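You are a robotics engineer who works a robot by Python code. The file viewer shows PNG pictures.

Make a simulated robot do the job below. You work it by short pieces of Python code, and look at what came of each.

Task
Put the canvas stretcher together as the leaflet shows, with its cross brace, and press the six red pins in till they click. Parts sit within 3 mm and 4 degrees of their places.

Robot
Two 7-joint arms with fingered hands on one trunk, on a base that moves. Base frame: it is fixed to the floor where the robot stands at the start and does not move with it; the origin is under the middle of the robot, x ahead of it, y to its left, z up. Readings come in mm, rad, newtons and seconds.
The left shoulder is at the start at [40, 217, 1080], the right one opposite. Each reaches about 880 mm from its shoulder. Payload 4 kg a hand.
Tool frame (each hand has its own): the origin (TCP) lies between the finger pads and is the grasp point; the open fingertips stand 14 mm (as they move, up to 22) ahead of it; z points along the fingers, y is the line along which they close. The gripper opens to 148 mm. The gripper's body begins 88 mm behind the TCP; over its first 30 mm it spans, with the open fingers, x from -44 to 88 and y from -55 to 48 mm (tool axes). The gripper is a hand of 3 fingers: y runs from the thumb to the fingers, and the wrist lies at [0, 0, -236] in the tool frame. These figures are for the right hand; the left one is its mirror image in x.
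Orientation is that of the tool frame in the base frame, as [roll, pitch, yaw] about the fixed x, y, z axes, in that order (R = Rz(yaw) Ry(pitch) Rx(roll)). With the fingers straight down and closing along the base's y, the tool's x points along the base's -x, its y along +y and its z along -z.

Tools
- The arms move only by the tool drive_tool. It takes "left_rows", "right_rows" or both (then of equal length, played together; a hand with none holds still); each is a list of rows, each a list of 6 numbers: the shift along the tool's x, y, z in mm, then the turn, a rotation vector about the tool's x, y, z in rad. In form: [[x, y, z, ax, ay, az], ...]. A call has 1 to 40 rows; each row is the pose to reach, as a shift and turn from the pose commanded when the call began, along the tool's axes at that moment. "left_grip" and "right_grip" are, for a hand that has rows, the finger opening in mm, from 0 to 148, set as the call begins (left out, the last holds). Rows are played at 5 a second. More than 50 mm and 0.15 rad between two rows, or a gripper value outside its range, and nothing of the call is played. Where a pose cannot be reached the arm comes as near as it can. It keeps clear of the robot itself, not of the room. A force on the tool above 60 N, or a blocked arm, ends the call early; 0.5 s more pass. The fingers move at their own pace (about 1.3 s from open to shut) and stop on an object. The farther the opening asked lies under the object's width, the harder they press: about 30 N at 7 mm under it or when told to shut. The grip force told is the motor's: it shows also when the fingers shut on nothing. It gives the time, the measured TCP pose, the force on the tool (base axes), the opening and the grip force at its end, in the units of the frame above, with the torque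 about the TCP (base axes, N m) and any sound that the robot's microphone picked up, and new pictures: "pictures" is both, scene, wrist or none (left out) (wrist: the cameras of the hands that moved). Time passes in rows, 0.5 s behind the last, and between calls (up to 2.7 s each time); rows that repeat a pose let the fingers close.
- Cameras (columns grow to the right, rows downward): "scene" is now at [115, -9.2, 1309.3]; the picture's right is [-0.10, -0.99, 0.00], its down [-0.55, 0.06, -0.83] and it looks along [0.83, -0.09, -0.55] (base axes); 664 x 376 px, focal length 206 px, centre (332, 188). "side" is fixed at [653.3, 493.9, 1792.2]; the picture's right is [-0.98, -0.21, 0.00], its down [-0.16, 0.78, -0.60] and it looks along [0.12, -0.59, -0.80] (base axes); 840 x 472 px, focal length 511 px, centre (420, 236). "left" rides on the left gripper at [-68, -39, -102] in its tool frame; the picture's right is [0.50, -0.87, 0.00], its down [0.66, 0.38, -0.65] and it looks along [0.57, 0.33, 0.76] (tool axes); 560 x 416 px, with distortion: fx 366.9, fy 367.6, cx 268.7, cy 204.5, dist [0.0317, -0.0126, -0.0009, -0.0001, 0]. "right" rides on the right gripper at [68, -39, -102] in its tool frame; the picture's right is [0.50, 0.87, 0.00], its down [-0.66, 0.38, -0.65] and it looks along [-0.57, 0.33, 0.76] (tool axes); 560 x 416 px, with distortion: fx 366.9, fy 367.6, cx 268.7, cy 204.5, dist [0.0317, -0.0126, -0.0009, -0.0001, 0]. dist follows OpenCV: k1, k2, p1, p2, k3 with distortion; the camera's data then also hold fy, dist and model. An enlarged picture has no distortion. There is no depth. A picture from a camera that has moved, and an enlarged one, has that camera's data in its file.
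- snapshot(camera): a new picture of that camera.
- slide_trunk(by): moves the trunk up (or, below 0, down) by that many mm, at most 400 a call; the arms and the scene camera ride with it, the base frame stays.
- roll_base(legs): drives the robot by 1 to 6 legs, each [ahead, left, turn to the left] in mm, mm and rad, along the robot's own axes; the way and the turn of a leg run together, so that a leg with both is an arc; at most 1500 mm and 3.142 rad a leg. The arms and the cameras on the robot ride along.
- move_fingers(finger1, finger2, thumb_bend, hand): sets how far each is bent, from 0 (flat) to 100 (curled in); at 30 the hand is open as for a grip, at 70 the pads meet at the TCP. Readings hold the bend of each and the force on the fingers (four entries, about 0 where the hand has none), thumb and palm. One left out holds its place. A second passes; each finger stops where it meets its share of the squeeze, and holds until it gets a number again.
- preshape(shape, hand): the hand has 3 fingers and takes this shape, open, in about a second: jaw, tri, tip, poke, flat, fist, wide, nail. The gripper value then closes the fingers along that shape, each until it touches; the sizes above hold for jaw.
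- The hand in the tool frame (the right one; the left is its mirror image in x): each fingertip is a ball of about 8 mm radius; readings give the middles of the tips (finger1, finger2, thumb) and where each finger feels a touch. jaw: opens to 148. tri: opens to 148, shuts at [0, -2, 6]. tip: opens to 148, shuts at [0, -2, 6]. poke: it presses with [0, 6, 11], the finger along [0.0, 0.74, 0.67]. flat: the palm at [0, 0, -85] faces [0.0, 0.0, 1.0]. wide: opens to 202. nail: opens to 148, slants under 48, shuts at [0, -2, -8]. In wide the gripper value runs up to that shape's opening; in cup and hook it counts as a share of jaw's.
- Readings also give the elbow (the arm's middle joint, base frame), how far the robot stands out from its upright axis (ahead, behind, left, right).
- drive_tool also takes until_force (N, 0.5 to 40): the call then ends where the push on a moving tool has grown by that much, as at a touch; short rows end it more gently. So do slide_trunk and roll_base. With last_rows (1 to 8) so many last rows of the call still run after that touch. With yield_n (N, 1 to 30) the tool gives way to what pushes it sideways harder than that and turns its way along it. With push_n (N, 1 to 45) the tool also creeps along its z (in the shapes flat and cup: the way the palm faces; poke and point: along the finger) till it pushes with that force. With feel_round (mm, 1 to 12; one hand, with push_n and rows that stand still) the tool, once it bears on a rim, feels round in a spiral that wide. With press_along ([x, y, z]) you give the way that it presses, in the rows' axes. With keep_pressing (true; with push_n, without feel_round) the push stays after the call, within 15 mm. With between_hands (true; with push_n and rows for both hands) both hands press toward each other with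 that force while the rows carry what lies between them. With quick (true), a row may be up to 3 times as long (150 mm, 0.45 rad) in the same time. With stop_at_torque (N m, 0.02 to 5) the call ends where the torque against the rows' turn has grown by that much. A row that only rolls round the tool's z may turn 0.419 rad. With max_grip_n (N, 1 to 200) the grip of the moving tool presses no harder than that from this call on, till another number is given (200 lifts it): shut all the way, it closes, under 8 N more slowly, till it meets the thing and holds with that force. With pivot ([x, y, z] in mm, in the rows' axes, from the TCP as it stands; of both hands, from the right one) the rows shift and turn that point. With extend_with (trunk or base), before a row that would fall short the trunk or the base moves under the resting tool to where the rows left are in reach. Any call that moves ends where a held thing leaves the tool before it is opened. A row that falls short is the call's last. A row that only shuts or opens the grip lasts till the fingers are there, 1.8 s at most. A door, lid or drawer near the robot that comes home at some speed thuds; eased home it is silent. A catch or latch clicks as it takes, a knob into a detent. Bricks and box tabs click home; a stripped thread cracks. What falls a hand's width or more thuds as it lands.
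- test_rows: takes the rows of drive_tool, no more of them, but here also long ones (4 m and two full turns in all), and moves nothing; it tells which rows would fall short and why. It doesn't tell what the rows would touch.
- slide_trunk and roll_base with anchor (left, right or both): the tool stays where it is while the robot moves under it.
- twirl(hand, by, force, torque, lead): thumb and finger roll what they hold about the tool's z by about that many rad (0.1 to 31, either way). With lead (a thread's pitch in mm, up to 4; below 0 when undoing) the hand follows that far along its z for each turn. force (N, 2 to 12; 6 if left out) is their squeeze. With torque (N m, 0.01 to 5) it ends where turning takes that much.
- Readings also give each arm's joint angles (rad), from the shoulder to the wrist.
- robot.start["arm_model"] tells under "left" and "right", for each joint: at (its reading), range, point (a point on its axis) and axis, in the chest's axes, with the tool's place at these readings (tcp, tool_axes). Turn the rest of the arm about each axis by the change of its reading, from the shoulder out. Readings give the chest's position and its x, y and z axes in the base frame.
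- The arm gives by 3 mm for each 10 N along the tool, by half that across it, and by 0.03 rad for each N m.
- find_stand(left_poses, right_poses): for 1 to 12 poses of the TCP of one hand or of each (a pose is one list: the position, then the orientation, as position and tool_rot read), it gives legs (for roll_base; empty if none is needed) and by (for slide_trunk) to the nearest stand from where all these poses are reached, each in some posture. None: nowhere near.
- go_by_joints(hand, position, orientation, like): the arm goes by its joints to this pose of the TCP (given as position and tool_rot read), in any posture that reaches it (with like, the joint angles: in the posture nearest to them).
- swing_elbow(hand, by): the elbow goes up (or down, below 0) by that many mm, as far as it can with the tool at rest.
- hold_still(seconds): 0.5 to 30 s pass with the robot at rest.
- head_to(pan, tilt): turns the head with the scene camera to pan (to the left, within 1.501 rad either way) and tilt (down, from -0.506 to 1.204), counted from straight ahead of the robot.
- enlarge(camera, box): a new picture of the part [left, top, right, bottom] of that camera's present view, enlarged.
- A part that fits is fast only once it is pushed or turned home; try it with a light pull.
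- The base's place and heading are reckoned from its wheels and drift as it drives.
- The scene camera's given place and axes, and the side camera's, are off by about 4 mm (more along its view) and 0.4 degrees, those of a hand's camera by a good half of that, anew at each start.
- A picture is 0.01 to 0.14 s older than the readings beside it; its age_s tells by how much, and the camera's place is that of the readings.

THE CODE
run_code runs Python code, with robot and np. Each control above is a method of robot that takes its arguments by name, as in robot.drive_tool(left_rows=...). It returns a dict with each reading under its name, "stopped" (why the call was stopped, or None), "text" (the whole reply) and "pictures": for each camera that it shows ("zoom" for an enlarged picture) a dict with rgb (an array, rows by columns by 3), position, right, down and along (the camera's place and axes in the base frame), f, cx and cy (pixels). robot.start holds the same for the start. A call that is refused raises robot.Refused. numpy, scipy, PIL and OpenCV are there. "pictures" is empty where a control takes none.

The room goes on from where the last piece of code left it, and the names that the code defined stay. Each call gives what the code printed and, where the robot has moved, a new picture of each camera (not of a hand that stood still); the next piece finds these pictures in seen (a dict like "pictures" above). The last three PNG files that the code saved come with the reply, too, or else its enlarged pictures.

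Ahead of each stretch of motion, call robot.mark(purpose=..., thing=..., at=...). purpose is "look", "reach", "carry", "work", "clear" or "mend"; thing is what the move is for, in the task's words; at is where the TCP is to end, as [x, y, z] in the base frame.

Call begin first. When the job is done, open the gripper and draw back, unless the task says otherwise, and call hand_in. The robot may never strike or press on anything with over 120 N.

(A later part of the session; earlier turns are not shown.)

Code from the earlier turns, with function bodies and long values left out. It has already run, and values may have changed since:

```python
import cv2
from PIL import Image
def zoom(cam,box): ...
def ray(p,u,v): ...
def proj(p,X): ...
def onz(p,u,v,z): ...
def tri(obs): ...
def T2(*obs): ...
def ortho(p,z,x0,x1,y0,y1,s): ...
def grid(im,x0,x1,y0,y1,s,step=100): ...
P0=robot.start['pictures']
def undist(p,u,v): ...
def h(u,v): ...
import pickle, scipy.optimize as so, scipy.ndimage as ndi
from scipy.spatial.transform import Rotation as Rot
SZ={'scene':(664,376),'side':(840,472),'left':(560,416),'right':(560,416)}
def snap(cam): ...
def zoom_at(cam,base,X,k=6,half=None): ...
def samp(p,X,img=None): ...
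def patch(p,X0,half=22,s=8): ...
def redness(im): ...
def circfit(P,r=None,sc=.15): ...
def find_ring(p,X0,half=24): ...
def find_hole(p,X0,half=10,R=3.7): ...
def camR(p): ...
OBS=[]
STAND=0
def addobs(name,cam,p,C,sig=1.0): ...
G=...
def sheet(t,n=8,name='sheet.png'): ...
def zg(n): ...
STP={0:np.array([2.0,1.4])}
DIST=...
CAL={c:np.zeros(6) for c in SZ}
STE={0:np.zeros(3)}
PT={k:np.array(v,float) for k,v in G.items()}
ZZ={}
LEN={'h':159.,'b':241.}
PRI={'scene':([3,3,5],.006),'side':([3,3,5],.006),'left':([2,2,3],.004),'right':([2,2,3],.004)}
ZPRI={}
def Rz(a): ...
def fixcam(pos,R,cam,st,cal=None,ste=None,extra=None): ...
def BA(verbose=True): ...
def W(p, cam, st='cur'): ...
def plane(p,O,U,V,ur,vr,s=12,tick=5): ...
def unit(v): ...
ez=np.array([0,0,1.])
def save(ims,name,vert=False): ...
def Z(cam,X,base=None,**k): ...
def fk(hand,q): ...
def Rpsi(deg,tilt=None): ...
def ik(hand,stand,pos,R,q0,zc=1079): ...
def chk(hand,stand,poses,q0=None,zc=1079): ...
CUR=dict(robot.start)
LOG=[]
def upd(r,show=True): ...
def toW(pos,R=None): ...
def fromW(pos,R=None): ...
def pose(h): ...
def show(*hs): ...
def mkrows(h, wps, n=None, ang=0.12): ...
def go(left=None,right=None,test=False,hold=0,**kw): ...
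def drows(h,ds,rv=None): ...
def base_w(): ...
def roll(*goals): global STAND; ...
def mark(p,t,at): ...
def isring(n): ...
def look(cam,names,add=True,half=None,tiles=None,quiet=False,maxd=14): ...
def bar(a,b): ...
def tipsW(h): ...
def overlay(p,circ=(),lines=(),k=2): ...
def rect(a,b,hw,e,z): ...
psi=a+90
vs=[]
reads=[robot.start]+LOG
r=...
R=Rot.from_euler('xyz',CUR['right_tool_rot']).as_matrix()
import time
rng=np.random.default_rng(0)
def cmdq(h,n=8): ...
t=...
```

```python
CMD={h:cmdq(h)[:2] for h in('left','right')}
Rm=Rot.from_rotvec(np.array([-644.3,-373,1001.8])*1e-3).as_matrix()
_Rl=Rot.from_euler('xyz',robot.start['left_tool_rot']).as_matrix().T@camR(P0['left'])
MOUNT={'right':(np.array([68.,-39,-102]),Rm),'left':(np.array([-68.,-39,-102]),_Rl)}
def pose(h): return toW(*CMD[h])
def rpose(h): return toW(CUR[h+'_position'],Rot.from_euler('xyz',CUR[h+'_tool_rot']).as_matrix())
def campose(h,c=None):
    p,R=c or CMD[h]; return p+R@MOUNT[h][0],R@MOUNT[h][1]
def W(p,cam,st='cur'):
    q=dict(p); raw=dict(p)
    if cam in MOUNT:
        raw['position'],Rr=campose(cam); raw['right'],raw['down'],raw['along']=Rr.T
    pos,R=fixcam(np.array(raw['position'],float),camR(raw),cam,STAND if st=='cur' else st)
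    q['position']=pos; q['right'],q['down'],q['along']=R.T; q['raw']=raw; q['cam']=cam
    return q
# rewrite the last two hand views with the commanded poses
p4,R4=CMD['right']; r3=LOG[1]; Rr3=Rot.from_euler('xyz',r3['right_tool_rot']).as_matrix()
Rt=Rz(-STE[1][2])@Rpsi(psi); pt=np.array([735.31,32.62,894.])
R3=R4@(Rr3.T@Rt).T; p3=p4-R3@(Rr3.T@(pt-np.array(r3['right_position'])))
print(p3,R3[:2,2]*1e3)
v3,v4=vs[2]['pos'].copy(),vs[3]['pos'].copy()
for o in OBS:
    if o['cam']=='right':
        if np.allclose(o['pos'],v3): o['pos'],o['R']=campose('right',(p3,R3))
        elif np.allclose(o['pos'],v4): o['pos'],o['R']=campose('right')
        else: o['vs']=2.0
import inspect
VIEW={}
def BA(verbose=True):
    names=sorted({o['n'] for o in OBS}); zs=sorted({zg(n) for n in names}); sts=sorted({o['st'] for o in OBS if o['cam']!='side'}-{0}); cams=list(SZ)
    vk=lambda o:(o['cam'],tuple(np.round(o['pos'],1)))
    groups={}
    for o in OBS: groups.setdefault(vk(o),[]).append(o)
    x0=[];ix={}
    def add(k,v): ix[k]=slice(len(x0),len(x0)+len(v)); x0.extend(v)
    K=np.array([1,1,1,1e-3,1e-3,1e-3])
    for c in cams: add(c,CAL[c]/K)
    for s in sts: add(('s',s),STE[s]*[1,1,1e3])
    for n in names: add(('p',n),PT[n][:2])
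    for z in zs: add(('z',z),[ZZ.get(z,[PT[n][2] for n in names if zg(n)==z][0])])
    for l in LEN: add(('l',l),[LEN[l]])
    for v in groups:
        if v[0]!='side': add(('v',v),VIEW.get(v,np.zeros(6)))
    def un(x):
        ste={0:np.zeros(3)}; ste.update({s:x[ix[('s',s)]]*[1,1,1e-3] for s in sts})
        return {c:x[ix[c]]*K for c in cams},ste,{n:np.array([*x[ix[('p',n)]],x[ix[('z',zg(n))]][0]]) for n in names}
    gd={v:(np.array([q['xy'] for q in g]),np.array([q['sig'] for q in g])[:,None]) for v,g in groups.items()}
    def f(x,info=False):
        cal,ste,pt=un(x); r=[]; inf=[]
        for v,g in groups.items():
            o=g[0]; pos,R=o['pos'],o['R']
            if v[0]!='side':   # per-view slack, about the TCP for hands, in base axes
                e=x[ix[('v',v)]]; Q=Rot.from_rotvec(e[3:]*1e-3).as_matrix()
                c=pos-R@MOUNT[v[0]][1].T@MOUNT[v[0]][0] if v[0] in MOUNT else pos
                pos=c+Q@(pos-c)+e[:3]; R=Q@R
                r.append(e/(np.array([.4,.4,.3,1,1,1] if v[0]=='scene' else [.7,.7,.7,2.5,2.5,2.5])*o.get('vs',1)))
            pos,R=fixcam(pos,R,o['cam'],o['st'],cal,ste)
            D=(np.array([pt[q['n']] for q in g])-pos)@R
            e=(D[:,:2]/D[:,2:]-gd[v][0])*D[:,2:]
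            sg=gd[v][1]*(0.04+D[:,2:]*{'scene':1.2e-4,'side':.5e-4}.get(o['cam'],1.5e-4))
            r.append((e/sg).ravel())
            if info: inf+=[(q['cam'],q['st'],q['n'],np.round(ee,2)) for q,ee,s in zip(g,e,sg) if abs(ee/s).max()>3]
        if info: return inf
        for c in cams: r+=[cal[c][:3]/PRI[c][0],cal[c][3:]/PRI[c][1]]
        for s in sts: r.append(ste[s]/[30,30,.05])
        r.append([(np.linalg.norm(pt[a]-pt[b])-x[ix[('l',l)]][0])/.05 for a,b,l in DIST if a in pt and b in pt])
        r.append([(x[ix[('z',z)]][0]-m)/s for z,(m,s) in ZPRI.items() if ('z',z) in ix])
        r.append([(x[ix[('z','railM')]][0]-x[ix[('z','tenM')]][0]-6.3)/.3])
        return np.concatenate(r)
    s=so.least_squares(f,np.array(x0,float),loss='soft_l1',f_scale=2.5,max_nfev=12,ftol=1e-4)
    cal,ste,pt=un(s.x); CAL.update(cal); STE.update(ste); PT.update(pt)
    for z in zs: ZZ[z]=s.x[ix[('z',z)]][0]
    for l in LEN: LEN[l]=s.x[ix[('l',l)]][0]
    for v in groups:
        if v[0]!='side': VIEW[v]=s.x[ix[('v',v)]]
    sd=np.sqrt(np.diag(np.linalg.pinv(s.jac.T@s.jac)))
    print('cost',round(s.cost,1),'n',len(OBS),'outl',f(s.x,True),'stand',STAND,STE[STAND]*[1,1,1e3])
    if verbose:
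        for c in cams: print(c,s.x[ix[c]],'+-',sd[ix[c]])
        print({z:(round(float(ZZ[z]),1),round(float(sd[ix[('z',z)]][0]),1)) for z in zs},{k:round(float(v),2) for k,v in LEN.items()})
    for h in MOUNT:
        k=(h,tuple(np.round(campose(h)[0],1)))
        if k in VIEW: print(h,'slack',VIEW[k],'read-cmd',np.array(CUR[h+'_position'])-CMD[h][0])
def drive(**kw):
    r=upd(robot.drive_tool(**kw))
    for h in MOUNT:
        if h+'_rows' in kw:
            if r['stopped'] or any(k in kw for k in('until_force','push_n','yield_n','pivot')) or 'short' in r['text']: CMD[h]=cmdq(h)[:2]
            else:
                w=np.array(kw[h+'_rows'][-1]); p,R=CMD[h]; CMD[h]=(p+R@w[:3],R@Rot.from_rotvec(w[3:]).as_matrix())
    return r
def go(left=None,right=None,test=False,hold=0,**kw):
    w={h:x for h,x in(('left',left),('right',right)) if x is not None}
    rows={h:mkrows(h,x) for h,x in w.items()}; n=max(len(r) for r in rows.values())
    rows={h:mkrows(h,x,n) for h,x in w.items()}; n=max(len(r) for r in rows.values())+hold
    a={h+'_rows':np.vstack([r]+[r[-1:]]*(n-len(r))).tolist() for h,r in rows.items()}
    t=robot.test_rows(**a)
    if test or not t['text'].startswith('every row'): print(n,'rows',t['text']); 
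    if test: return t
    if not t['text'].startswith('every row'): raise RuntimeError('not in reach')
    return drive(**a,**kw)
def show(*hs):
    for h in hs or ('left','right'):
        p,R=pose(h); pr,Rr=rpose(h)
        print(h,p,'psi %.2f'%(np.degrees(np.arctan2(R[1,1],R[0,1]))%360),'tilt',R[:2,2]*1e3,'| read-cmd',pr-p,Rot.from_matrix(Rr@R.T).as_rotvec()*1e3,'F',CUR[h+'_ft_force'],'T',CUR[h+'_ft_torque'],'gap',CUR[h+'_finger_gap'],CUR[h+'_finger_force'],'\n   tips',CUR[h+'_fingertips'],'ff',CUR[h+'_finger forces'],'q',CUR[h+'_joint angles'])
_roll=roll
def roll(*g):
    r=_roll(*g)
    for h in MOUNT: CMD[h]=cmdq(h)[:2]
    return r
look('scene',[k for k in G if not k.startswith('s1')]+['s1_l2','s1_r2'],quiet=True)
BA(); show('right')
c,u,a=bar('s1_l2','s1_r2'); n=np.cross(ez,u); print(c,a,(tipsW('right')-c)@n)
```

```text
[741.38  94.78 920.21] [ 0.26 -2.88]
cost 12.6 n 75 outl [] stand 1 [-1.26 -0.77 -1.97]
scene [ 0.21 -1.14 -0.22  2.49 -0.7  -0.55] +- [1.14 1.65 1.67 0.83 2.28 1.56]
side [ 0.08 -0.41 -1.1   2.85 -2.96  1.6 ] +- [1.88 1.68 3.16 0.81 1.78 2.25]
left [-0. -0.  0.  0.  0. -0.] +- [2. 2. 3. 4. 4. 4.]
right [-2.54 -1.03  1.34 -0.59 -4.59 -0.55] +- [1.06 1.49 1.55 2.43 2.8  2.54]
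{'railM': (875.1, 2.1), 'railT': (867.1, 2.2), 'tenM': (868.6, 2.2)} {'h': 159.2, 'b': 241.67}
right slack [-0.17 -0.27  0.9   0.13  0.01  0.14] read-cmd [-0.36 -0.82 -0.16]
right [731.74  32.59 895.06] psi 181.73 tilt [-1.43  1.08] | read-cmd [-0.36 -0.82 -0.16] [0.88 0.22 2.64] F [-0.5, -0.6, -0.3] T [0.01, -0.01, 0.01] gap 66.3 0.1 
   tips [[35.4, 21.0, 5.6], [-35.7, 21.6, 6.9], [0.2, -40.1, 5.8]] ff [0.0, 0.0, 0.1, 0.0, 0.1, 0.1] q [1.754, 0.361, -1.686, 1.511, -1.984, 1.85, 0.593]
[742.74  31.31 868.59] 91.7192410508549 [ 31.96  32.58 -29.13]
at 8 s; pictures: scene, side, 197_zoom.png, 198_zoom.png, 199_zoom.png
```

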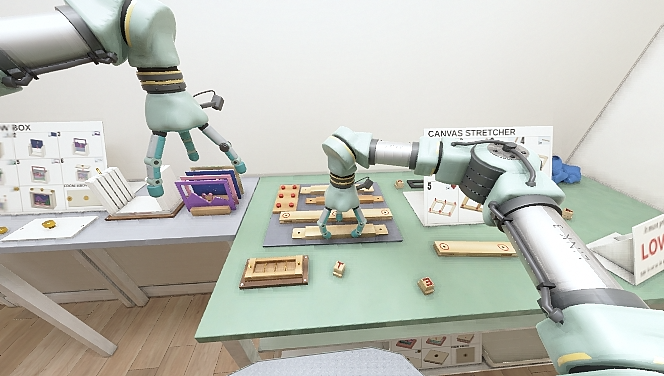

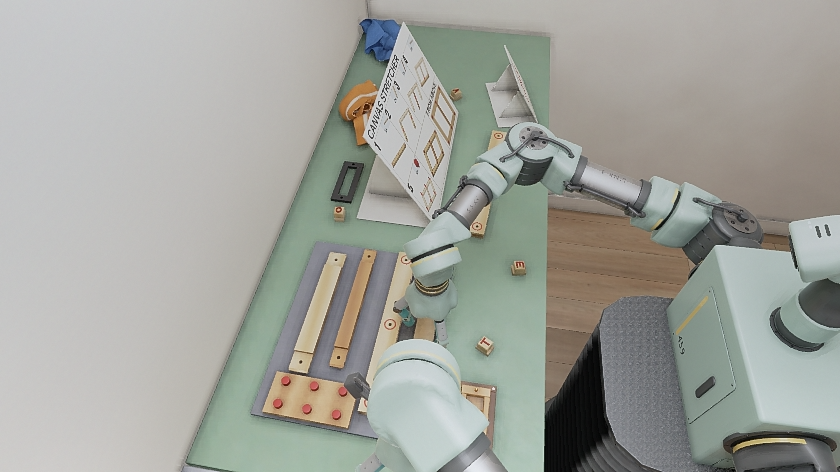

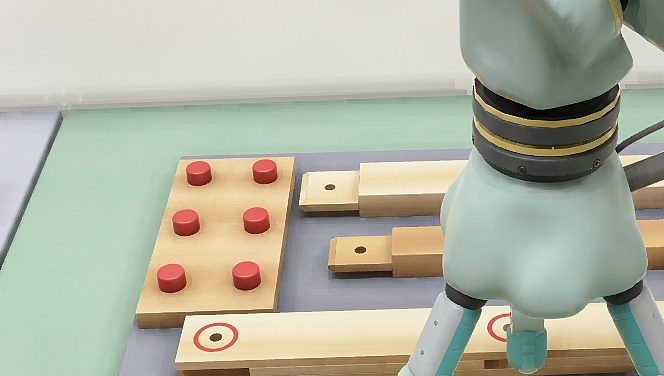

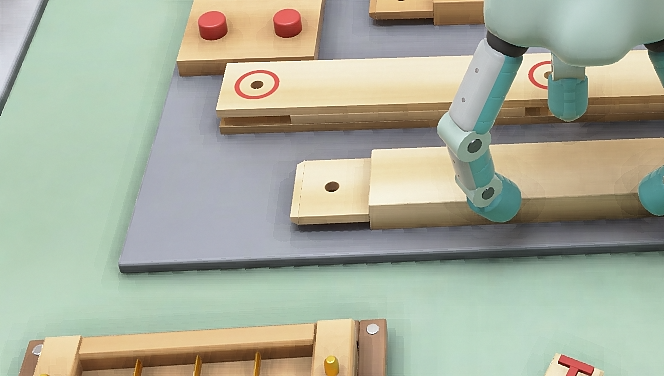

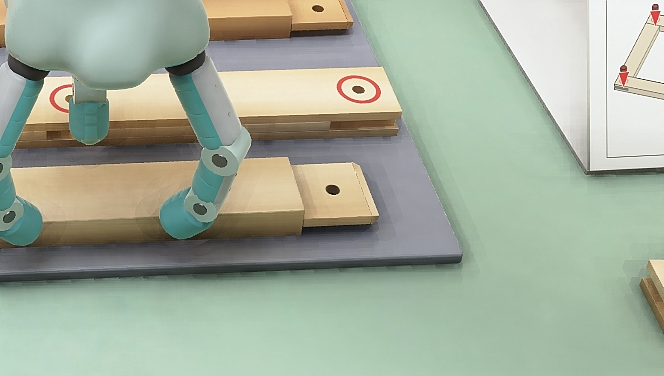

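```python
def tiny(): Image.fromarray(np.zeros((8,8,3),np.uint8)).save('t.png')
p,R=pose('right'); tgt=c+n*9.5
dxy=np.array([tgt[0]-p[0],tgt[1]-p[1],0])
zs_=[891,886,881,877,875,874,873,872,871,870,869,868,867]
ds=[dxy*min(1,(i+1)/2)+[0,0,z-p[2]] for i,z in enumerate(zs_)]
r=drive(right_rows=drows('right',ds),until_force=2.5); show('right'); tiny()
```

```text
t 10.9 stopped stopped in row 10 (right hand): the force on the tool changed by as much as was asked; the commanded pose now lies on the row's line, as far along as the tool got ["right joints allow a turn about the tool's z of: [2.793, -3.665]", "stopped in row 10 (right hand): the force on the tool changed by as much as was asked; the commanded pose now lies on the row's line, as far along as the tool got"]
right [733.35  31.28 872.61] psi 181.78 tilt [0.43 1.03] | read-cmd [ 0.52 -0.81  0.99] [0.85 4.09 1.73] F [-0.4, -0.4, 2.2] T [0.03, 0.03, -0.03] gap 66.5 0.0 
   tips [[36.0, 21.0, 6.4], [-36.4, 21.3, 5.4], [0.2, -40.1, 5.8]] ff [0.8, 0.3, 0.0, 0.1, 0.0, 0.1] q [1.712, 0.363, -1.696, 1.513, -2.004, 1.815, 0.609]
at 11 s; pictures: scene, right, side, t.png
```

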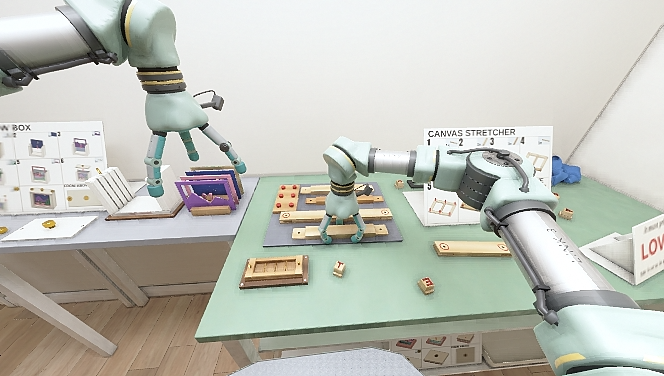

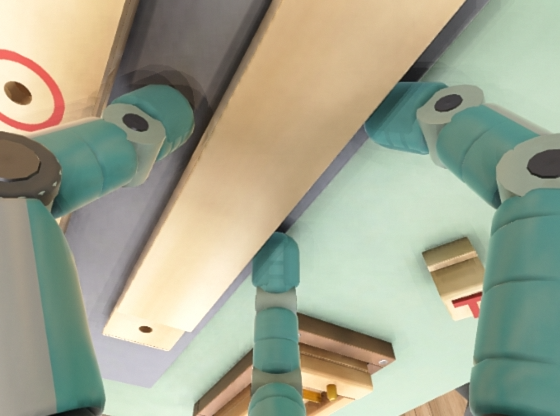

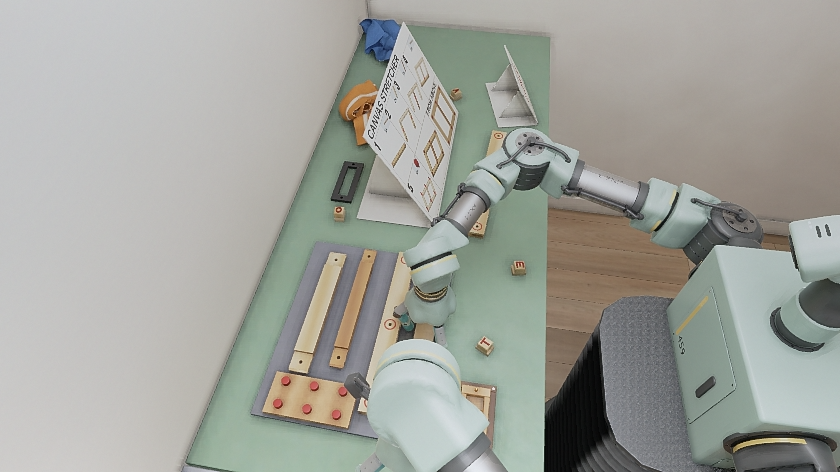

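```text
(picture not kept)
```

```python
r=drive(right_rows=drows('right',[[0,0,1.6]]*4),right_grip=46); show('right')
o=look('right',['s1_l2','rB_m'],add=False); o2=look('scene',['s1_l2','s1_r2'],add=False); tiny()
```

```text
t 12.3 stopped None ["right joints allow a turn about the tool's z of: [2.793, -3.665]"]
right [733.35  31.28 874.21] psi 181.78 tilt [0.43 1.03] | read-cmd [ 0.22 -0.31  0.39] [ 0.98 -0.1   1.72] F [0.9, -0.4, 0.2] T [-0.02, -0.05, -0.02] gap 43.5 4.0 
   tips [[11.9, 15.5, 1.2], [-11.9, 15.1, 1.9], [0.2, -34.3, 5.8]] ff [4.5, 4.5, 0.0, 0.0, 9.0, 0.0] q [1.716, 0.363, -1.695, 1.513, -2.004, 1.817, 0.609]
right s1_l2 ok (array([ 0.92, -0.47,  0.  ]), 3.53, 0.11, 72)
right rB_m ok (array([-0.34, -0.98,  0.  ]), 10.58, 0.01, 76)
scene s1_l2 ok (array([1.93, 0.53, 0.  ]), 3.48, 0.11, 72)
scene s1_r2 ok (array([ 2.09, -0.09,  0.  ]), 3.51, 0.07, 72)
at 12 s; pictures: scene, right, side, t.png
```

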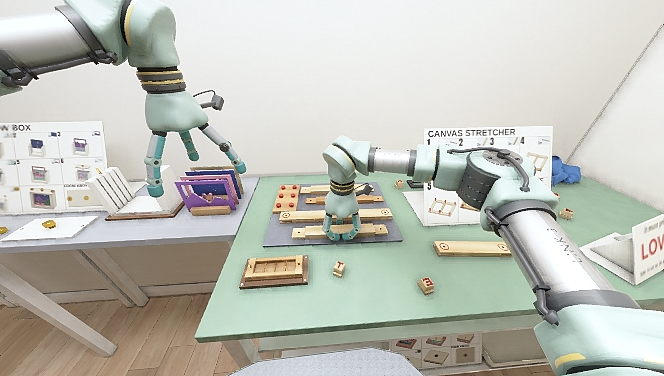

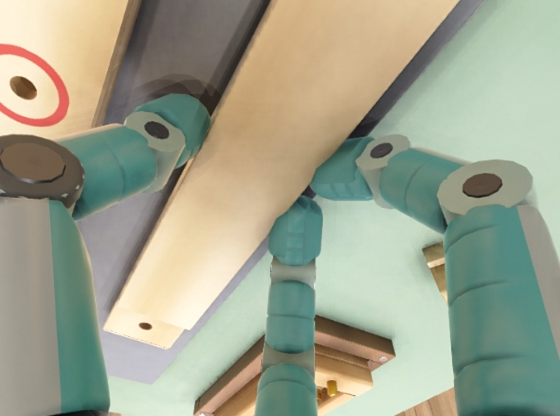

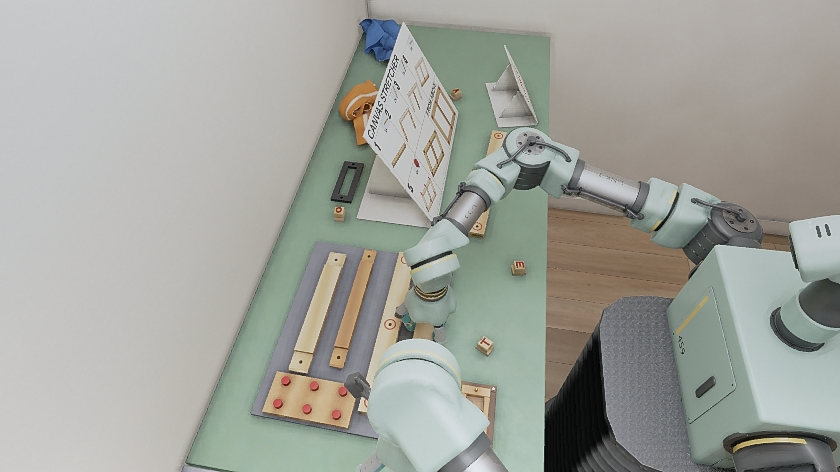

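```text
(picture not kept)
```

```python
print(r['text'])
for l in LOG: print(l['right_bend'],l['right_finger_gap'])
p,R=pose('right')
save([overlay(Z('scene',p),[(t,8) for t in tipsW('right')],[],k=1)],'b.png')
```

```text
clock: 12.3
left_position: [690.3, 333.8, 1107.3]
left_tool_rot: [3.141, -0.003, -3.067]
left_ft_force: [-0.1, 0.6, -1.7]
left_mean force: [-0.1, 0.2, 0.18]
left_ft_torque: [-0.04, 0.01, 0.03]
left_finger_gap: 147.8
left_finger_force: 0.1
left_shape: jaw
left_bend: [30.0, 30.0, 30.0]
left_finger forces: [0.0, 0.1, 0.0, 0.0, 0.0, 0.0]
left_fingertips: [[-70.9, 41.3, 6.1], [71.7, 41.4, 6.5], [0.1, -81.6, 5.8]]
left_joint angles: [2.229, 0.578, -1.834, 1.358, -1.869, 2.246, -1.613]
left_elbow: [462.7, 482.3, 1271.0]
right_position: [734.9, 32.8, 874.6]
right_tool_rot: [-3.141, 0.002, -1.536]
right_ft_force: [0.9, -0.4, 0.2]
right_mean force: [0.09, -0.04, 0.05]
right_ft_torque: [-0.02, -0.05, -0.02]
right_finger_gap: 43.5
right_finger_force: 4.0
right_shape: jaw
right_bend: [66.0, 66.0, 56.0]
right_finger forces: [4.5, 4.5, 0.0, 0.0, 9.0, 0.0]
right_fingertips: [[11.9, 15.5, 1.2], [-11.9, 15.1, 1.9], [0.2, -34.3, 5.8]]
right_touch: [[11.7, 9.4, 2.1], [-12.6, 8.8, 2.3], [0.4, -29.3, 5.5]]
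right_joint angles: [1.716, 0.363, -1.695, 1.513, -2.004, 1.817, 0.609]
right_elbow: [603.6, -215.3, 1129.2]
right joints allow a turn about the tool's z of: [2.793, -3.665]
trunk travel left (down, up): [-250.0, 256.0]
robot x, y, heading: [192.7, 67.3, 0.072]
stands out: [612.0, 276.0, 469.0, 386.0]
chest position: [198.4, 70.9, 1079.2]
chest axes: [[0.9971, 0.0753, -0.0049], [-0.0753, 0.9972, -0.0005], [0.0048, 0.0009, 1.0]]
head pan, tilt: [-0.105, 0.585]
[30.0, 30.0, 30.0] 147.7
[52.0, 52.0, 52.0] 66.3
[52.0, 52.0, 52.0] 66.3
[52.0, 52.0, 52.0] 66.5
[66.0, 66.0, 56.0] 43.5
at 12 s; pictures: b.png
```

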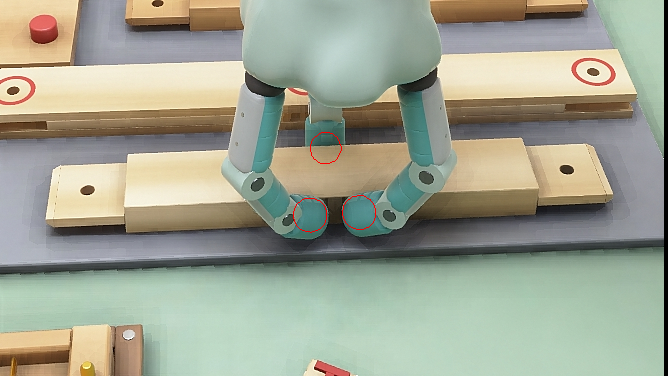

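```python
def inhand(h,X): p,R=pose(h); return R.T@(np.array(X)-p)
def fromhand(h,x): p,R=pose(h); return p+R@np.array(x)
IH={'l':inhand('right',o2['s1_l2']),'r':inhand('right',o2['s1_r2'])}; print(IH)
p,R=pose('right')
mark('carry','side bar',[593,3,990])
go(right=[(p+[0,0,8],R,6),(p+[-4,0,45],R,22),([660,15,975],Rpsi(145),38),([593,3,990],Rpsi(96.4),38)]); show('right')
PT['hl']=fromhand('right',IH['l']); PT['hr']=fromhand('right',IH['r'])
a1=look('right',['hl','hr'],add=False); a2=look('scene',['hl','hr'],add=False); a3=look('side',['hl','hr'],add=False); tiny()
```

```text
{'l': array([-121.04,  -11.46,    5.75]), 'r': array([121.26, -11.33,   5.5 ])}
t 16.7 stopped None ["right joints allow a turn about the tool's z of: [1.047, -5.411]"]
right [593.   3. 990.] psi 96.40 tilt [ 0. -0.] | read-cmd [ 2.21 -2.06  0.6 ] [0.59 0.07 1.92] F [0.8, 0.1, -1.5] T [0.01, 0.01, 0.01] gap 46.0 0.7 
   tips [[24.2, 16.5, 4.8], [-23.7, 18.2, 5.8], [0.2, -34.0, 7.1]] ff [1.3, 1.3, 0.0, 0.1, 2.7, 0.1] q [1.82, 0.51, -1.375, 2.021, -2.004, 2.182, 2.33]
right hl BAD (array([-7.43,  0.56,  0.  ]), 3.24, 0.12, 72)
scene hl BAD (array([-8.42, -7.05,  0.  ]), 3.56, 0.34, 72)
scene hr ok (array([1.83, 2.01, 0.  ]), 3.59, 0.04, 72)
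side hl ok (array([1.49, 4.23, 0.  ]), 3.63, 0.04, 72)
side hr ok (array([2.87, 2.73, 0.  ]), 3.63, 0.04, 72)
at 17 s; pictures: scene, right, side, t.png
```

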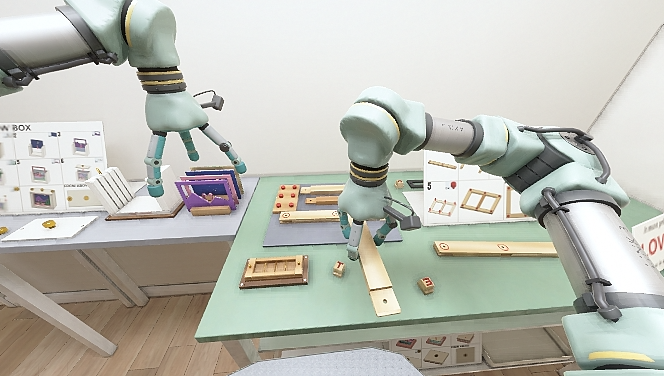

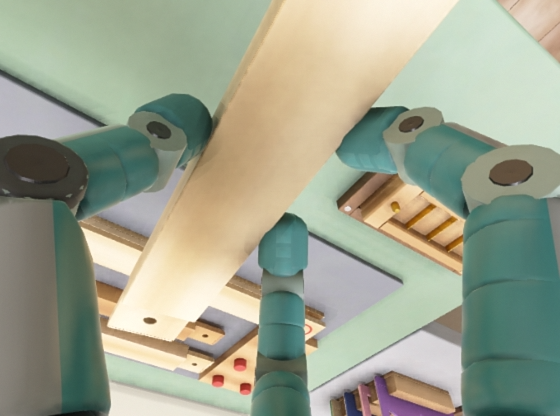

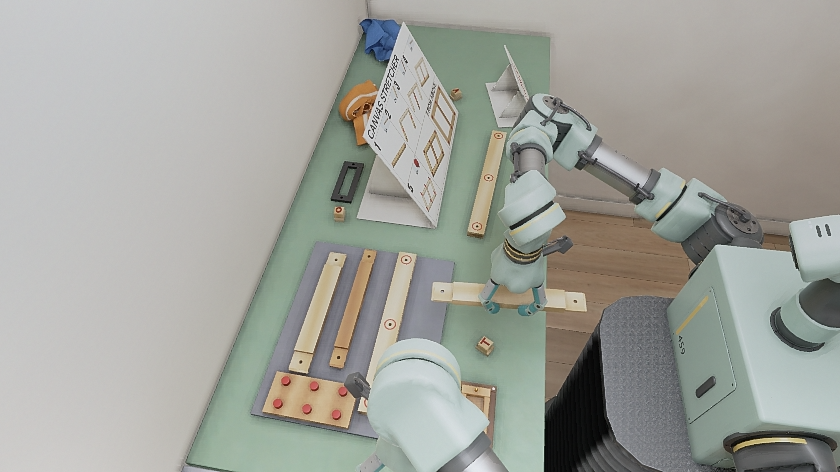

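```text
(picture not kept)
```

```python
print(CUR['right_bend'])
r=upd(robot.move_fingers(thumb_bend=60,hand='right')); show('right'); print(CUR['right_bend'],CUR.get('right_touch'))
a2=look('scene',['hr'],add=False); a3=look('side',['hl','hr'],add=False); tiny()
```

```text
[58.0, 58.0, 57.0]
t 17.7 stopped None []
right [593.   3. 990.] psi 96.40 tilt [ 0. -0.] | read-cmd [ 2.21 -2.06  0.7 ] [0.59 0.07 1.92] F [1.1, -0.1, -0.2] T [0.0, 0.0, -0.01] gap 39.7 16.7 
   tips [[25.3, 25.8, 5.9], [-24.2, 26.4, 6.2], [0.4, -21.6, 5.0]] ff [8.5, 8.3, 0.0, 0.1, 16.7, 0.1] q [1.82, 0.51, -1.375, 2.021, -2.002, 2.182, 2.328]
[55.0, 56.0, 61.0] [[25.0, 21.2, 6.1], [-24.9, 21.2, 6.0], [-0.6, -16.8, 4.9]]
scene hr BAD (array([ 2.57, 10.27,  0.  ]), 3.42, 0.35, 72)
side hl ok (array([ 0.87, 11.87,  0.  ]), 3.6, 0.06, 72)
side hr BAD (array([1.17, 9.71, 0.  ]), 3.74, 0.29, 72)
at 18 s; pictures: scene, right, side, t.png
```

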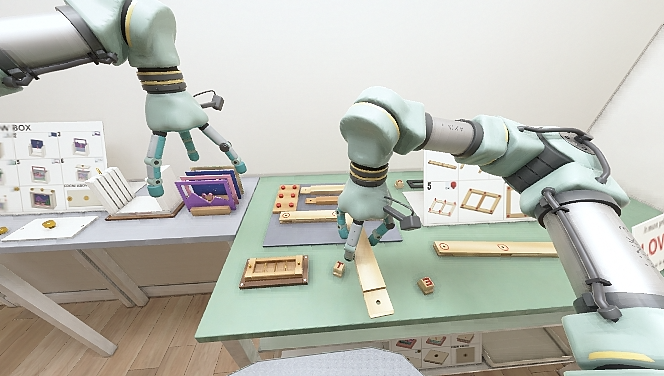

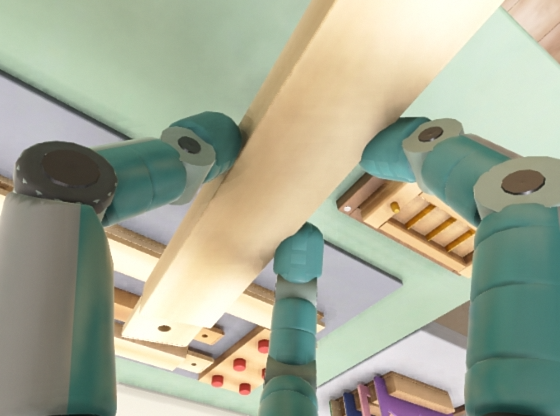

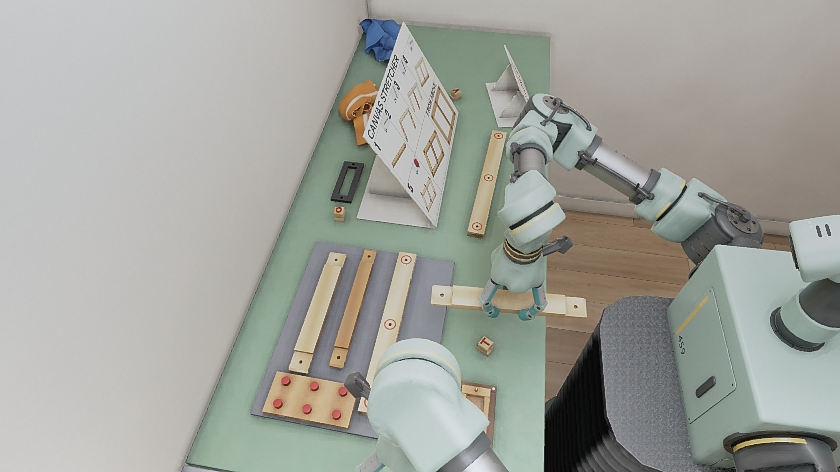

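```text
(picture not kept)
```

```python
HB,HH=241.3/2,159.0
def boxE(x0,x1,y0,y1,z0,z1,which='xyz'):
    E=[]
    if 'x' in which: E+=[([x0,y,z],[x1,y,z],[0,sy,0],[0,0,sz]) for y,sy in((y0,-1),(y1,1)) for z,sz in((z0,-1),(z1,1))]
    if 'y' in which: E+=[([x,y0,z],[x,y1,z],[sx,0,0],[0,0,sz]) for x,sx in((x0,-1),(x1,1)) for z,sz in((z0,-1),(z1,1))]
    if 'z' in which: E+=[([x,y,z0],[x,y,z1],[sx,0,0],[0,sy,0]) for x,sx in((x0,-1),(x1,1)) for y,sy in((y0,-1),(y1,1))]
    return E
def barmodel(hw=19.,tw=19.):
    s=HB-19; E=boxE(-s,s,-hw,hw,-8.9,8.9,'x')+[e for e in boxE(-s,s,-hw,hw,-8.9,8.9,'y') if e[0][2]>0]
    E+=boxE(s,HB+15,-tw,tw,-2.7,2.7,'x')+boxE(-HB-15,-s,-tw,tw,-2.7,2.7,'x')
    return dict(E=E,C=[([x,0,2.7],3.58) for x in(-HB,HB)],B=[(np.array([-s,-hw,-8.9]),np.array([s,hw,8.9])),(np.array([-HB-15,-tw,-2.7]),np.array([HB+15,tw,2.7]))])
L_=HH+19
MOD={'side':barmodel(),'brace':barmodel(14.2,13.8),
 'rail':dict(E=boxE(-L_,L_,-19,19,-8.9,8.9,'x')+[e for e in boxE(-L_,L_,-19,19,-8.9,8.9,'y') if e[0][2]>0],C=[([x,0,8.9],r) for x in(-HH,0,HH) for r in(12.0,9.33)],B=[(np.array([-L_,-19,-8.9]),np.array([L_,19,8.9]))])}
def modelpts(M,cpos,step=3.):
    P=[];T=[]
    for a,b,n1,n2 in M['E']:
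        a,b=np.array(a,float),np.array(b,float); k=max(2,int(np.linalg.norm(b-a)/step)); X=a+(b-a)*((np.arange(k)+.5)/k)[:,None]
        d=cpos-X; d/=np.linalg.norm(d,axis=1)[:,None]; c1,c2=d@n1,d@n2
        ok=(np.maximum(c1,c2)>.12)&~((np.minimum(c1,c2)>0)&(np.minimum(c1,c2)<.12))
        P+=list(X[ok]);T+=[unit(b-a)]*ok.sum()
    for c,r in M['C']:
        for t in np.linspace(0,2*np.pi,30,endpoint=False): P.append(np.array(c)+r*np.array([np.cos(t),np.sin(t),0])); T.append([-np.sin(t),np.cos(t),0])
    P=np.array(P);T=np.array(T); d=cpos-P; vis=np.ones(len(P),bool)
    for lo,hi in M['B']:
        with np.errstate(all='ignore'): t1=(lo+.15-P)/d; t2=(hi-.15-P)/d
        tn=np.minimum(t1,t2).max(1); tf=np.maximum(t1,t2).min(1); vis&=~((tn<tf)&(tf>0))
    return P[vis],T[vis]
def pxs(img,m):
    m=(m-.5).astype(np.float32)
    return cv2.remap(img,m[...,0],m[...,1],cv2.INTER_LINEAR,borderMode=cv2.BORDER_CONSTANT,borderValue=(np.nan,)*3)
def woody(c): return (c[...,0]>c[...,1]+2)&(c[...,0]>c[...,2]+8)
def fitpart(kind,p,R,views,wins=(4,2.5,1.5,1,.7),prior=(30,30,30,.3,.3,.3),draw=None,keep=None):
    M=MOD[kind]; x=np.zeros(6); p=np.array(p,float); K=np.array([1,1,1,1e-3,1e-3,1e-3])
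    cur=lambda x:(p+R@x[:3],R@Rot.from_rotvec(x[3:]*1e-3).as_matrix())
    for w in wins:
        pc,Rc=cur(x); D=[]
        for v in views:
            P,T=modelpts(M,Rc.T@(v['position']-pc))
            if keep is not None: k_=keep(P); P,T=P[k_],T[k_]
            X=pc+P@Rc.T; dep=(X-v['position'])@v['along']; ok=dep>30; P,T,X,dep=P[ok],T[ok],X[ok],dep[ok]
            u=proj(v,X); t=proj(v,X+.3*T@Rc.T)-u; t/=np.linalg.norm(t,axis=1)[:,None]; nn=np.stack([-t[:,1],t[:,0]],1); sc=v['f']/dep
            ss=np.linspace(-1,1,61)*(w+.8); img=v['rgb'].astype(np.float32)
            pr=np.mean([pxs(img,u[:,None]+nn[:,None]*(ss[None,:,None]*sc[:,None,None])+t[:,None]*o) for o in(-1.5,0,1.5)],0)
            sg=max(1.0,np.median(.9/sc)/(ss[1]-ss[0]))
            g=np.linalg.norm(ndi.gaussian_filter1d(pr,sg,axis=1,order=1),axis=-1)*sg
            good=~np.isnan(g).any(1); g=np.nan_to_num(g); g[:,abs(ss)>w]=0
            j=(g*np.exp(-.5*(ss/w)**2)).argmax(1); i=np.arange(len(j)); j=np.clip(j,1,59)
            a,b,c=g[i,j-1],g[i,j],g[i,j+1]; off=ss[j]+np.clip((a-c)/(2*(a-2*b+c)-1e-9),-.5,.5)*(ss[1]-ss[0])
            e=int(round(.8/(ss[1]-ss[0]))); c1,c2=pr[i,np.clip(j-e,0,60)],pr[i,np.clip(j+e,0,60)]
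            teal=lambda c:(c[...,1]>c[...,0]*1.25+4)
            good&=(b>4)&(a>0)&(c>0)&(woody(c1)|woody(c2))&~teal(c1)&~teal(c2)
            D.append((v,P[good],(u+nn*(off*sc)[:,None])[good],nn[good],sc[good]))
        def f(x):
            pc,Rc=cur(x)
            return np.concatenate([((proj(v,pc+P@Rc.T)-q)*nn).sum(1)/sc/(.12*max(1,w)) for v,P,q,nn,sc in D if len(P)])
        def g_(x):
            r=f(x); return np.concatenate([np.sign(r)*np.sqrt(np.log1p(r*r)),x*K/np.array(prior)])
        x=so.least_squares(g_,x,x_scale=[1,1,1,5,5,5]).x
    r=f(x); pc,Rc=cur(x)
    print('fit',kind,'d',x,'n',[len(d[1]) for d in D],'inl %.2f med %.2f'%((abs(r)<2.5).mean(),np.median(abs(r))*.12))
    if draw:
        ims=[]
        for v,P,q,nn,sc in D:
            im=v['rgb'].copy(); Pa,_=modelpts(M,Rc.T@(v['position']-pc),1.5); Xa=pc+Pa@Rc.T
            for a in proj(v,Xa[(Xa-v['position'])@v['along']>30]):
                if abs(a).max()<3000: cv2.circle(im,(int(a[0]),int(a[1])),0,(255,0,0),-1)
            for a in q: cv2.circle(im,(int(a[0]),int(a[1])),1,(0,0,255),-1)
            ims.append(im)
        save(ims,draw)
    return pc,Rc
def Rbar(deg): return Rz(np.radians(deg))
def desc(p,R): return 'c %s yaw %.2f pitch(+x end up) %.2f roll(+y side up) %.2f'%(p,np.degrees(np.arctan2(R[1,0],R[0,0])),np.degrees(np.arcsin(R[2,0])),np.degrees(np.arcsin(R[2,1])))
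pb=fromhand('right',[0,2.3,8.3]); Rb=Rbar(6.4)
V=[Z('side',pb,half=90),Z('scene',pb,half=90),W(snap('right'),'right')]
pb,Rb=fitpart('side',pb,Rb,V,draw='a.png'); print(desc(pb,Rb), inhand('right',pb))
```

```text
fit side d [   2.59   -2.23   -1.38 -112.98   -1.55   -5.95] n [271, 45, 172] inl 0.81 med 0.12
c [595.57   3.36 980.32] yaw 6.06 pitch(+x end up) 0.11 roll(+y side up) -6.47 [-2.59  0.07  9.68]
at 18 s; pictures: none, as the robot has not moved
```

View /workdir/runs/start0/a.png

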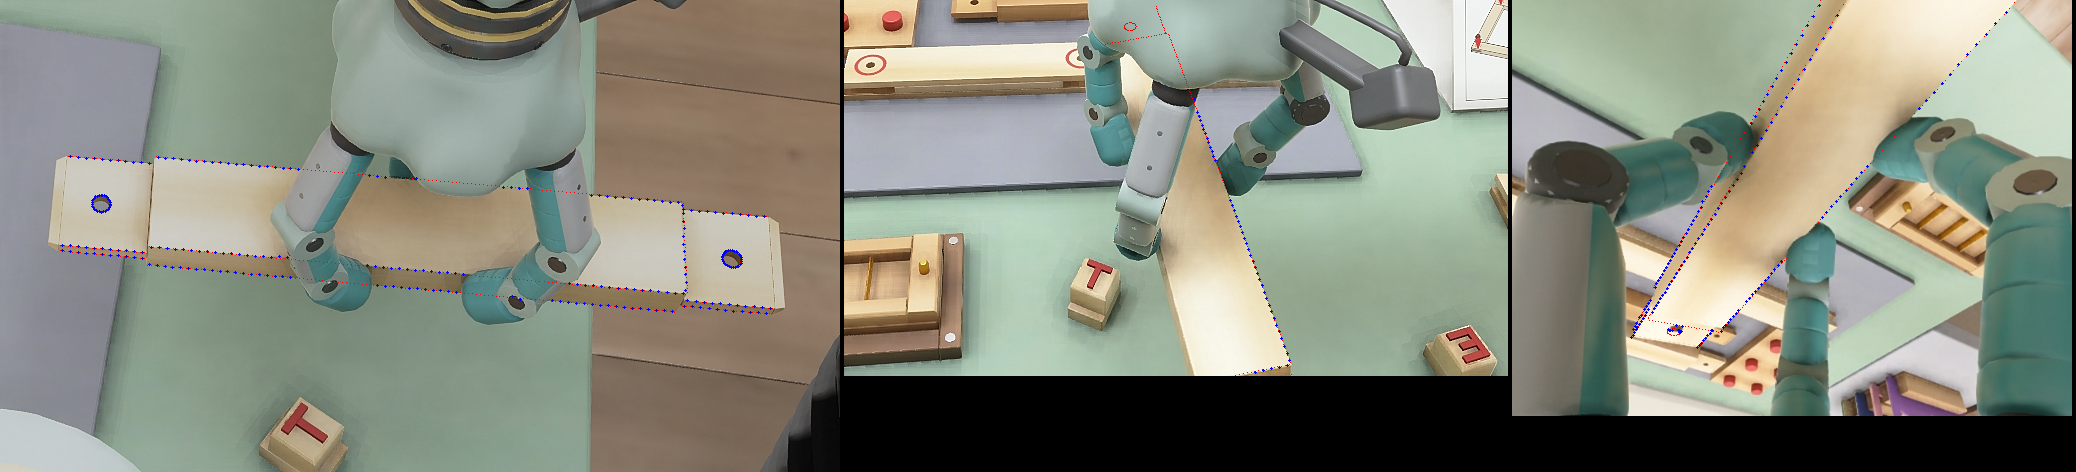

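```python
def grab(h,pb,Rb): p,R=pose(h); return R.T@(pb-p),R.T@Rb
def held(h,g): p,R=pose(h); return p+R@g[0],R@g[1]
def handfor(g,pb,Rb): R=Rb@g[1].T; return np.array(pb,float)-R@g[0],R
GR=grab('right',pb,Rb)
mark('carry','side bar',[560,-552,990])
r=roll((165,-460,0))
look('scene',[k for k in G if not k.startswith('s1')]); look('left',[k for k in G if not k.startswith('s1')]); look('right',['rA_l','rA_m','rA_r'])
BA(); show(); tiny()
```

```text
t 21.3 stopped None []
base [170.4, -466.8, 0.008] chest [171.2, -467.9, 1079.3]
scene rB_r ok (array([ 0.39, -7.01,  0.  ]), 10.66, 0.03, 120)
scene rB_m ok (array([ 0.85, -7.08,  0.  ]), 10.66, 0.02, 120)
scene rB_l ok (array([ 1.37, -7.07,  0.  ]), 10.66, 0.03, 120)
scene rA_l ok (array([-0.07, -6.55,  0.  ]), 10.67, 0.02, 120)
scene rA_m ok (array([-0.58, -6.54,  0.  ]), 10.67, 0.01, 120)
scene rA_r BAD None
scene br_r ok (array([ 0.28, -7.22,  0.  ]), 3.52, 0.09, 72)
scene br_l ok (array([ 1.17, -7.35,  0.  ]), 3.54, 0.14, 72)
scene s2_r ok (array([ 0.39, -7.64,  0.  ]), 3.41, 0.11, 72)
scene s2_l BAD (array([ 1.25, -7.56,  0.  ]), 3.42, 0.19, 72)
left rA_l ok (array([-3.57, -6.74,  0.  ]), 10.79, 0.01, 69)
right rA_l ok (array([-0.4 , -6.17,  0.  ]), 10.7, 0.02, 96)
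right rA_m ok (array([-1.3 , -6.41,  0.  ]), 10.68, 0.01, 120)
right rA_r BAD None
cost 95.6 n 86 outl [('left', 2, 'rA_l', array([-2.88, -0.03])), ('right', 2, 'rA_l', array([-0.07, -0.79]))] stand 2 [-1.69  1.93 -0.32]
scene [-0.24 -1.04 -0.63  2.46 -0.94 -0.57] +- [1.07 1.62 1.63 0.78 2.19 1.5 ]
side [ 0.08 -0.39 -1.28  2.89 -2.93  1.65] +- [1.78 1.64 3.09 0.81 1.74 2.18]
left [-0.61 -0.57 -0.29  0.23 -0.19 -0.11] +- [1.8  1.65 2.66 3.56 3.84 3.95]
right [-2.3  -0.76  1.1  -0.55 -4.45 -0.47] +- [0.94 1.42 1.49 2.25 2.5  2.43]
{'railM': (875.0, 2.1), 'railT': (866.8, 2.1), 'tenM': (868.5, 2.1)} {'h': 159.33, 'b': 241.79}
right slack [-0.11  0.86  0.76  0.26 -0.08  0.13] read-cmd [-0.45 -0.74  1.74]
left slack [ 0.8   0.21 -0.15  0.06 -0.2   0.01] read-cmd [ 0.97  0.54 -1.49]
left [ 679.62 -238.16 1108.69] psi 90.33 tilt [-0.59 -1.47] | read-cmd [ 0.97  0.54 -1.49] [ 0.87  0.41 -1.41] F [0.0, -0.4, 0.1] T [-0.02, 0.05, 0.03] gap 147.8 0.1 
   tips [[-70.9, 41.3, 6.1], [71.7, 41.4, 6.5], [0.1, -81.6, 5.8]] ff [0.0, 0.1, 0.1, 0.0, 0.1, 0.1] q [2.227, 0.576, -1.834, 1.354, -1.869, 2.246, -1.614]
right [ 562.33 -560.65  989.76] psi 92.56 tilt [2.11 3.05] | read-cmd [-0.45 -0.74  1.74] [-0.41  1.23  1.53] F [-0.3, 0.2, -0.8] T [0.02, 0.0, -0.01] gap 39.7 17.0 
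   tips [[25.3, 25.8, 5.9], [-24.2, 26.4, 6.2], [0.4, -21.6, 5.0]] ff [8.5, 8.3, 0.0, 0.1, 16.7, 0.0] q [1.82, 0.51, -1.375, 2.021, -2.002, 2.182, 2.328]
at 21 s; pictures: scene, right, left, side, t.png
```

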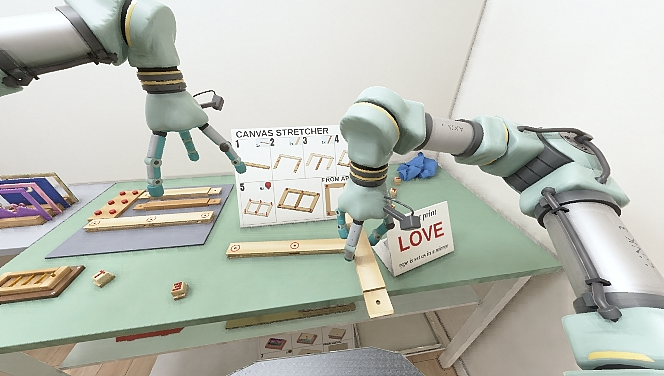

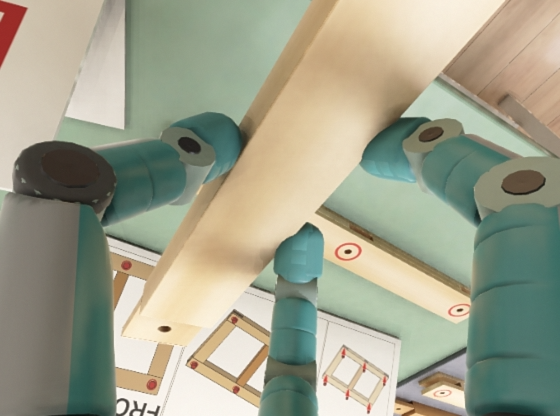

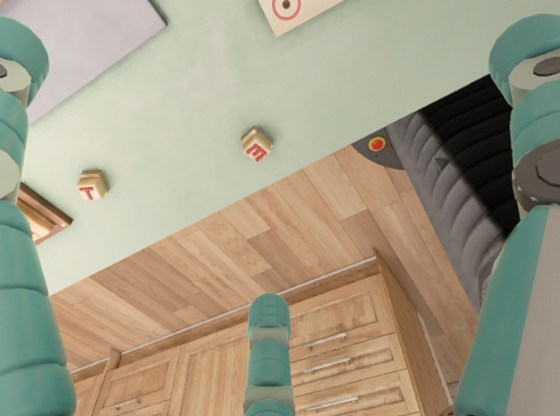

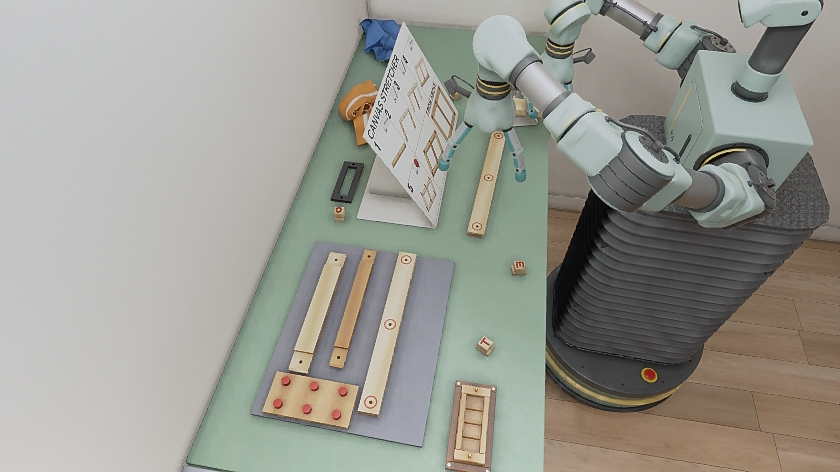

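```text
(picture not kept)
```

```python
def reg(names):
    # quick stand fix from the head camera
    o=look('scene',names,add=False,quiet=True)
    A=np.array([fromW(v) for v in o.values()]); B=np.array([PT[k] for k in o]); oo=np.array([*STP[STAND],0])
    f=lambda e:((A-oo)@Rz(e[2]*1e-3).T+oo+[e[0],e[1],0]-B)[:,:2].ravel()
    s=so.least_squares(f,np.zeros(3),loss='soft_l1',f_scale=.5); STE[STAND]=s.x*[1,1,1e-3]
    print('reg',STAND,s.x,{k:tuple(np.round(v,1).tolist()) for k,v in zip(o,f(s.x).reshape(-1,2)) if abs(v).max()>.6},len(o))
STAT=[k for k in G if not k.startswith('s1')]
reg(STAT); BA(False); BA()
zt=ZZ['railT']-17.8
sd=W(zoom('side',[400,90,580,290]),'side'); 
def edge_line(v,a,b,z,w=6,sel=None):
    a=np.array([*a,z]);b=np.array([*b,z]); u=unit(b-a); n=np.cross(ez,u); ts=np.linspace(0,1,40); ss=np.arange(-w,w,.1)
    pr=samp(v,a+ts[:,None,None]*(b-a)+ss[None,:,None]*n); g=np.nan_to_num(np.linalg.norm(ndi.gaussian_filter1d(pr,3,axis=1,order=1),axis=-1))
    o=ss[g.argmax(1)]; s=so.least_squares(lambda q:q[0]+q[1]*ts-o,[np.median(o),0],loss='cauchy',f_scale=.3).x
    return a+n*s[0],b+n*(s[0]+s[1])
sc=W(zoom('scene',[120,190,400,350]),'scene')
print('table edge',edge_line(sc,(507,-110),(524,-480),zt),edge_line(W(zoom('side',[480,200,620,400]),'side'),(497,100),(513,-250),zt))
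sc2=W(zoom('scene',[235,195,345,257]),'scene')
print('foot',edge_line(sc2,(770,-250),(781,-520),zt+2),edge_line(sd,(770,-250),(777,-420),zt+2))
print(PT['rA_l'],PT['rA_m'],PT['rA_r'],zt)
save([sc2['rgb']],'a.png')
```

```text
reg 2 [-1.57  3.26  1.1 ] {} 8
cost 19.5 n 86 outl [] stand 2 [-1.15  3.01  0.75]
right slack [-0.11  0.51  0.17 -0.03 -0.    0.19] read-cmd [-0.45 -0.74  1.74]
left slack [ 1.21  0.68 -0.2   0.19 -0.33  0.01] read-cmd [ 0.97  0.54 -1.49]
cost 9.3 n 86 outl [] stand 2 [-1.65  4.72  1.31]
scene [ 0.41 -0.88 -1.42  2.59 -1.09 -0.78] +- [1.03 1.6  1.62 0.77 2.17 1.49]
side [ 2.24 -0.43 -1.14  2.74 -3.1   1.24] +- [1.75 1.62 3.01 0.8  1.74 2.17]
left [-0.53 -0.48 -0.53  0.75 -0.64 -0.38] +- [1.43 1.64 2.65 3.56 3.62 3.89]
right [-1.9  -0.61  0.59 -0.45 -3.19 -1.27] +- [0.86 1.41 1.48 2.23 2.41 2.37]
{'railM': (876.2, 2.1), 'railT': (868.2, 2.1), 'tenM': (869.7, 2.1)} {'h': 159.0, 'b': 241.37}
right slack [ 0.15 -0.28 -0.04 -1.04 -0.15  0.56] read-cmd [-0.45 -0.74  1.74]
left slack [ 0.09  0.02 -0.02  0.08 -0.27  0.01] read-cmd [ 0.97  0.54 -1.49]
table edge (array([ 504.49, -110.12,  850.39]), array([ 521.9 , -480.1 ,  850.39])) (array([496.14,  99.96, 850.39]), array([ 512.79, -250.01,  850.39]))
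foot (array([ 772.59, -249.89,  852.39]), array([ 783.44, -519.9 ,  852.39])) (array([ 769.34, -250.03,  852.39]), array([ 776.19, -420.03,  852.39]))
[ 676.07 -248.5   868.19] [ 669.59 -407.36  868.19] [ 663.11 -566.24  868.19] 850.3868217150339
at 21 s; pictures: a.png
```

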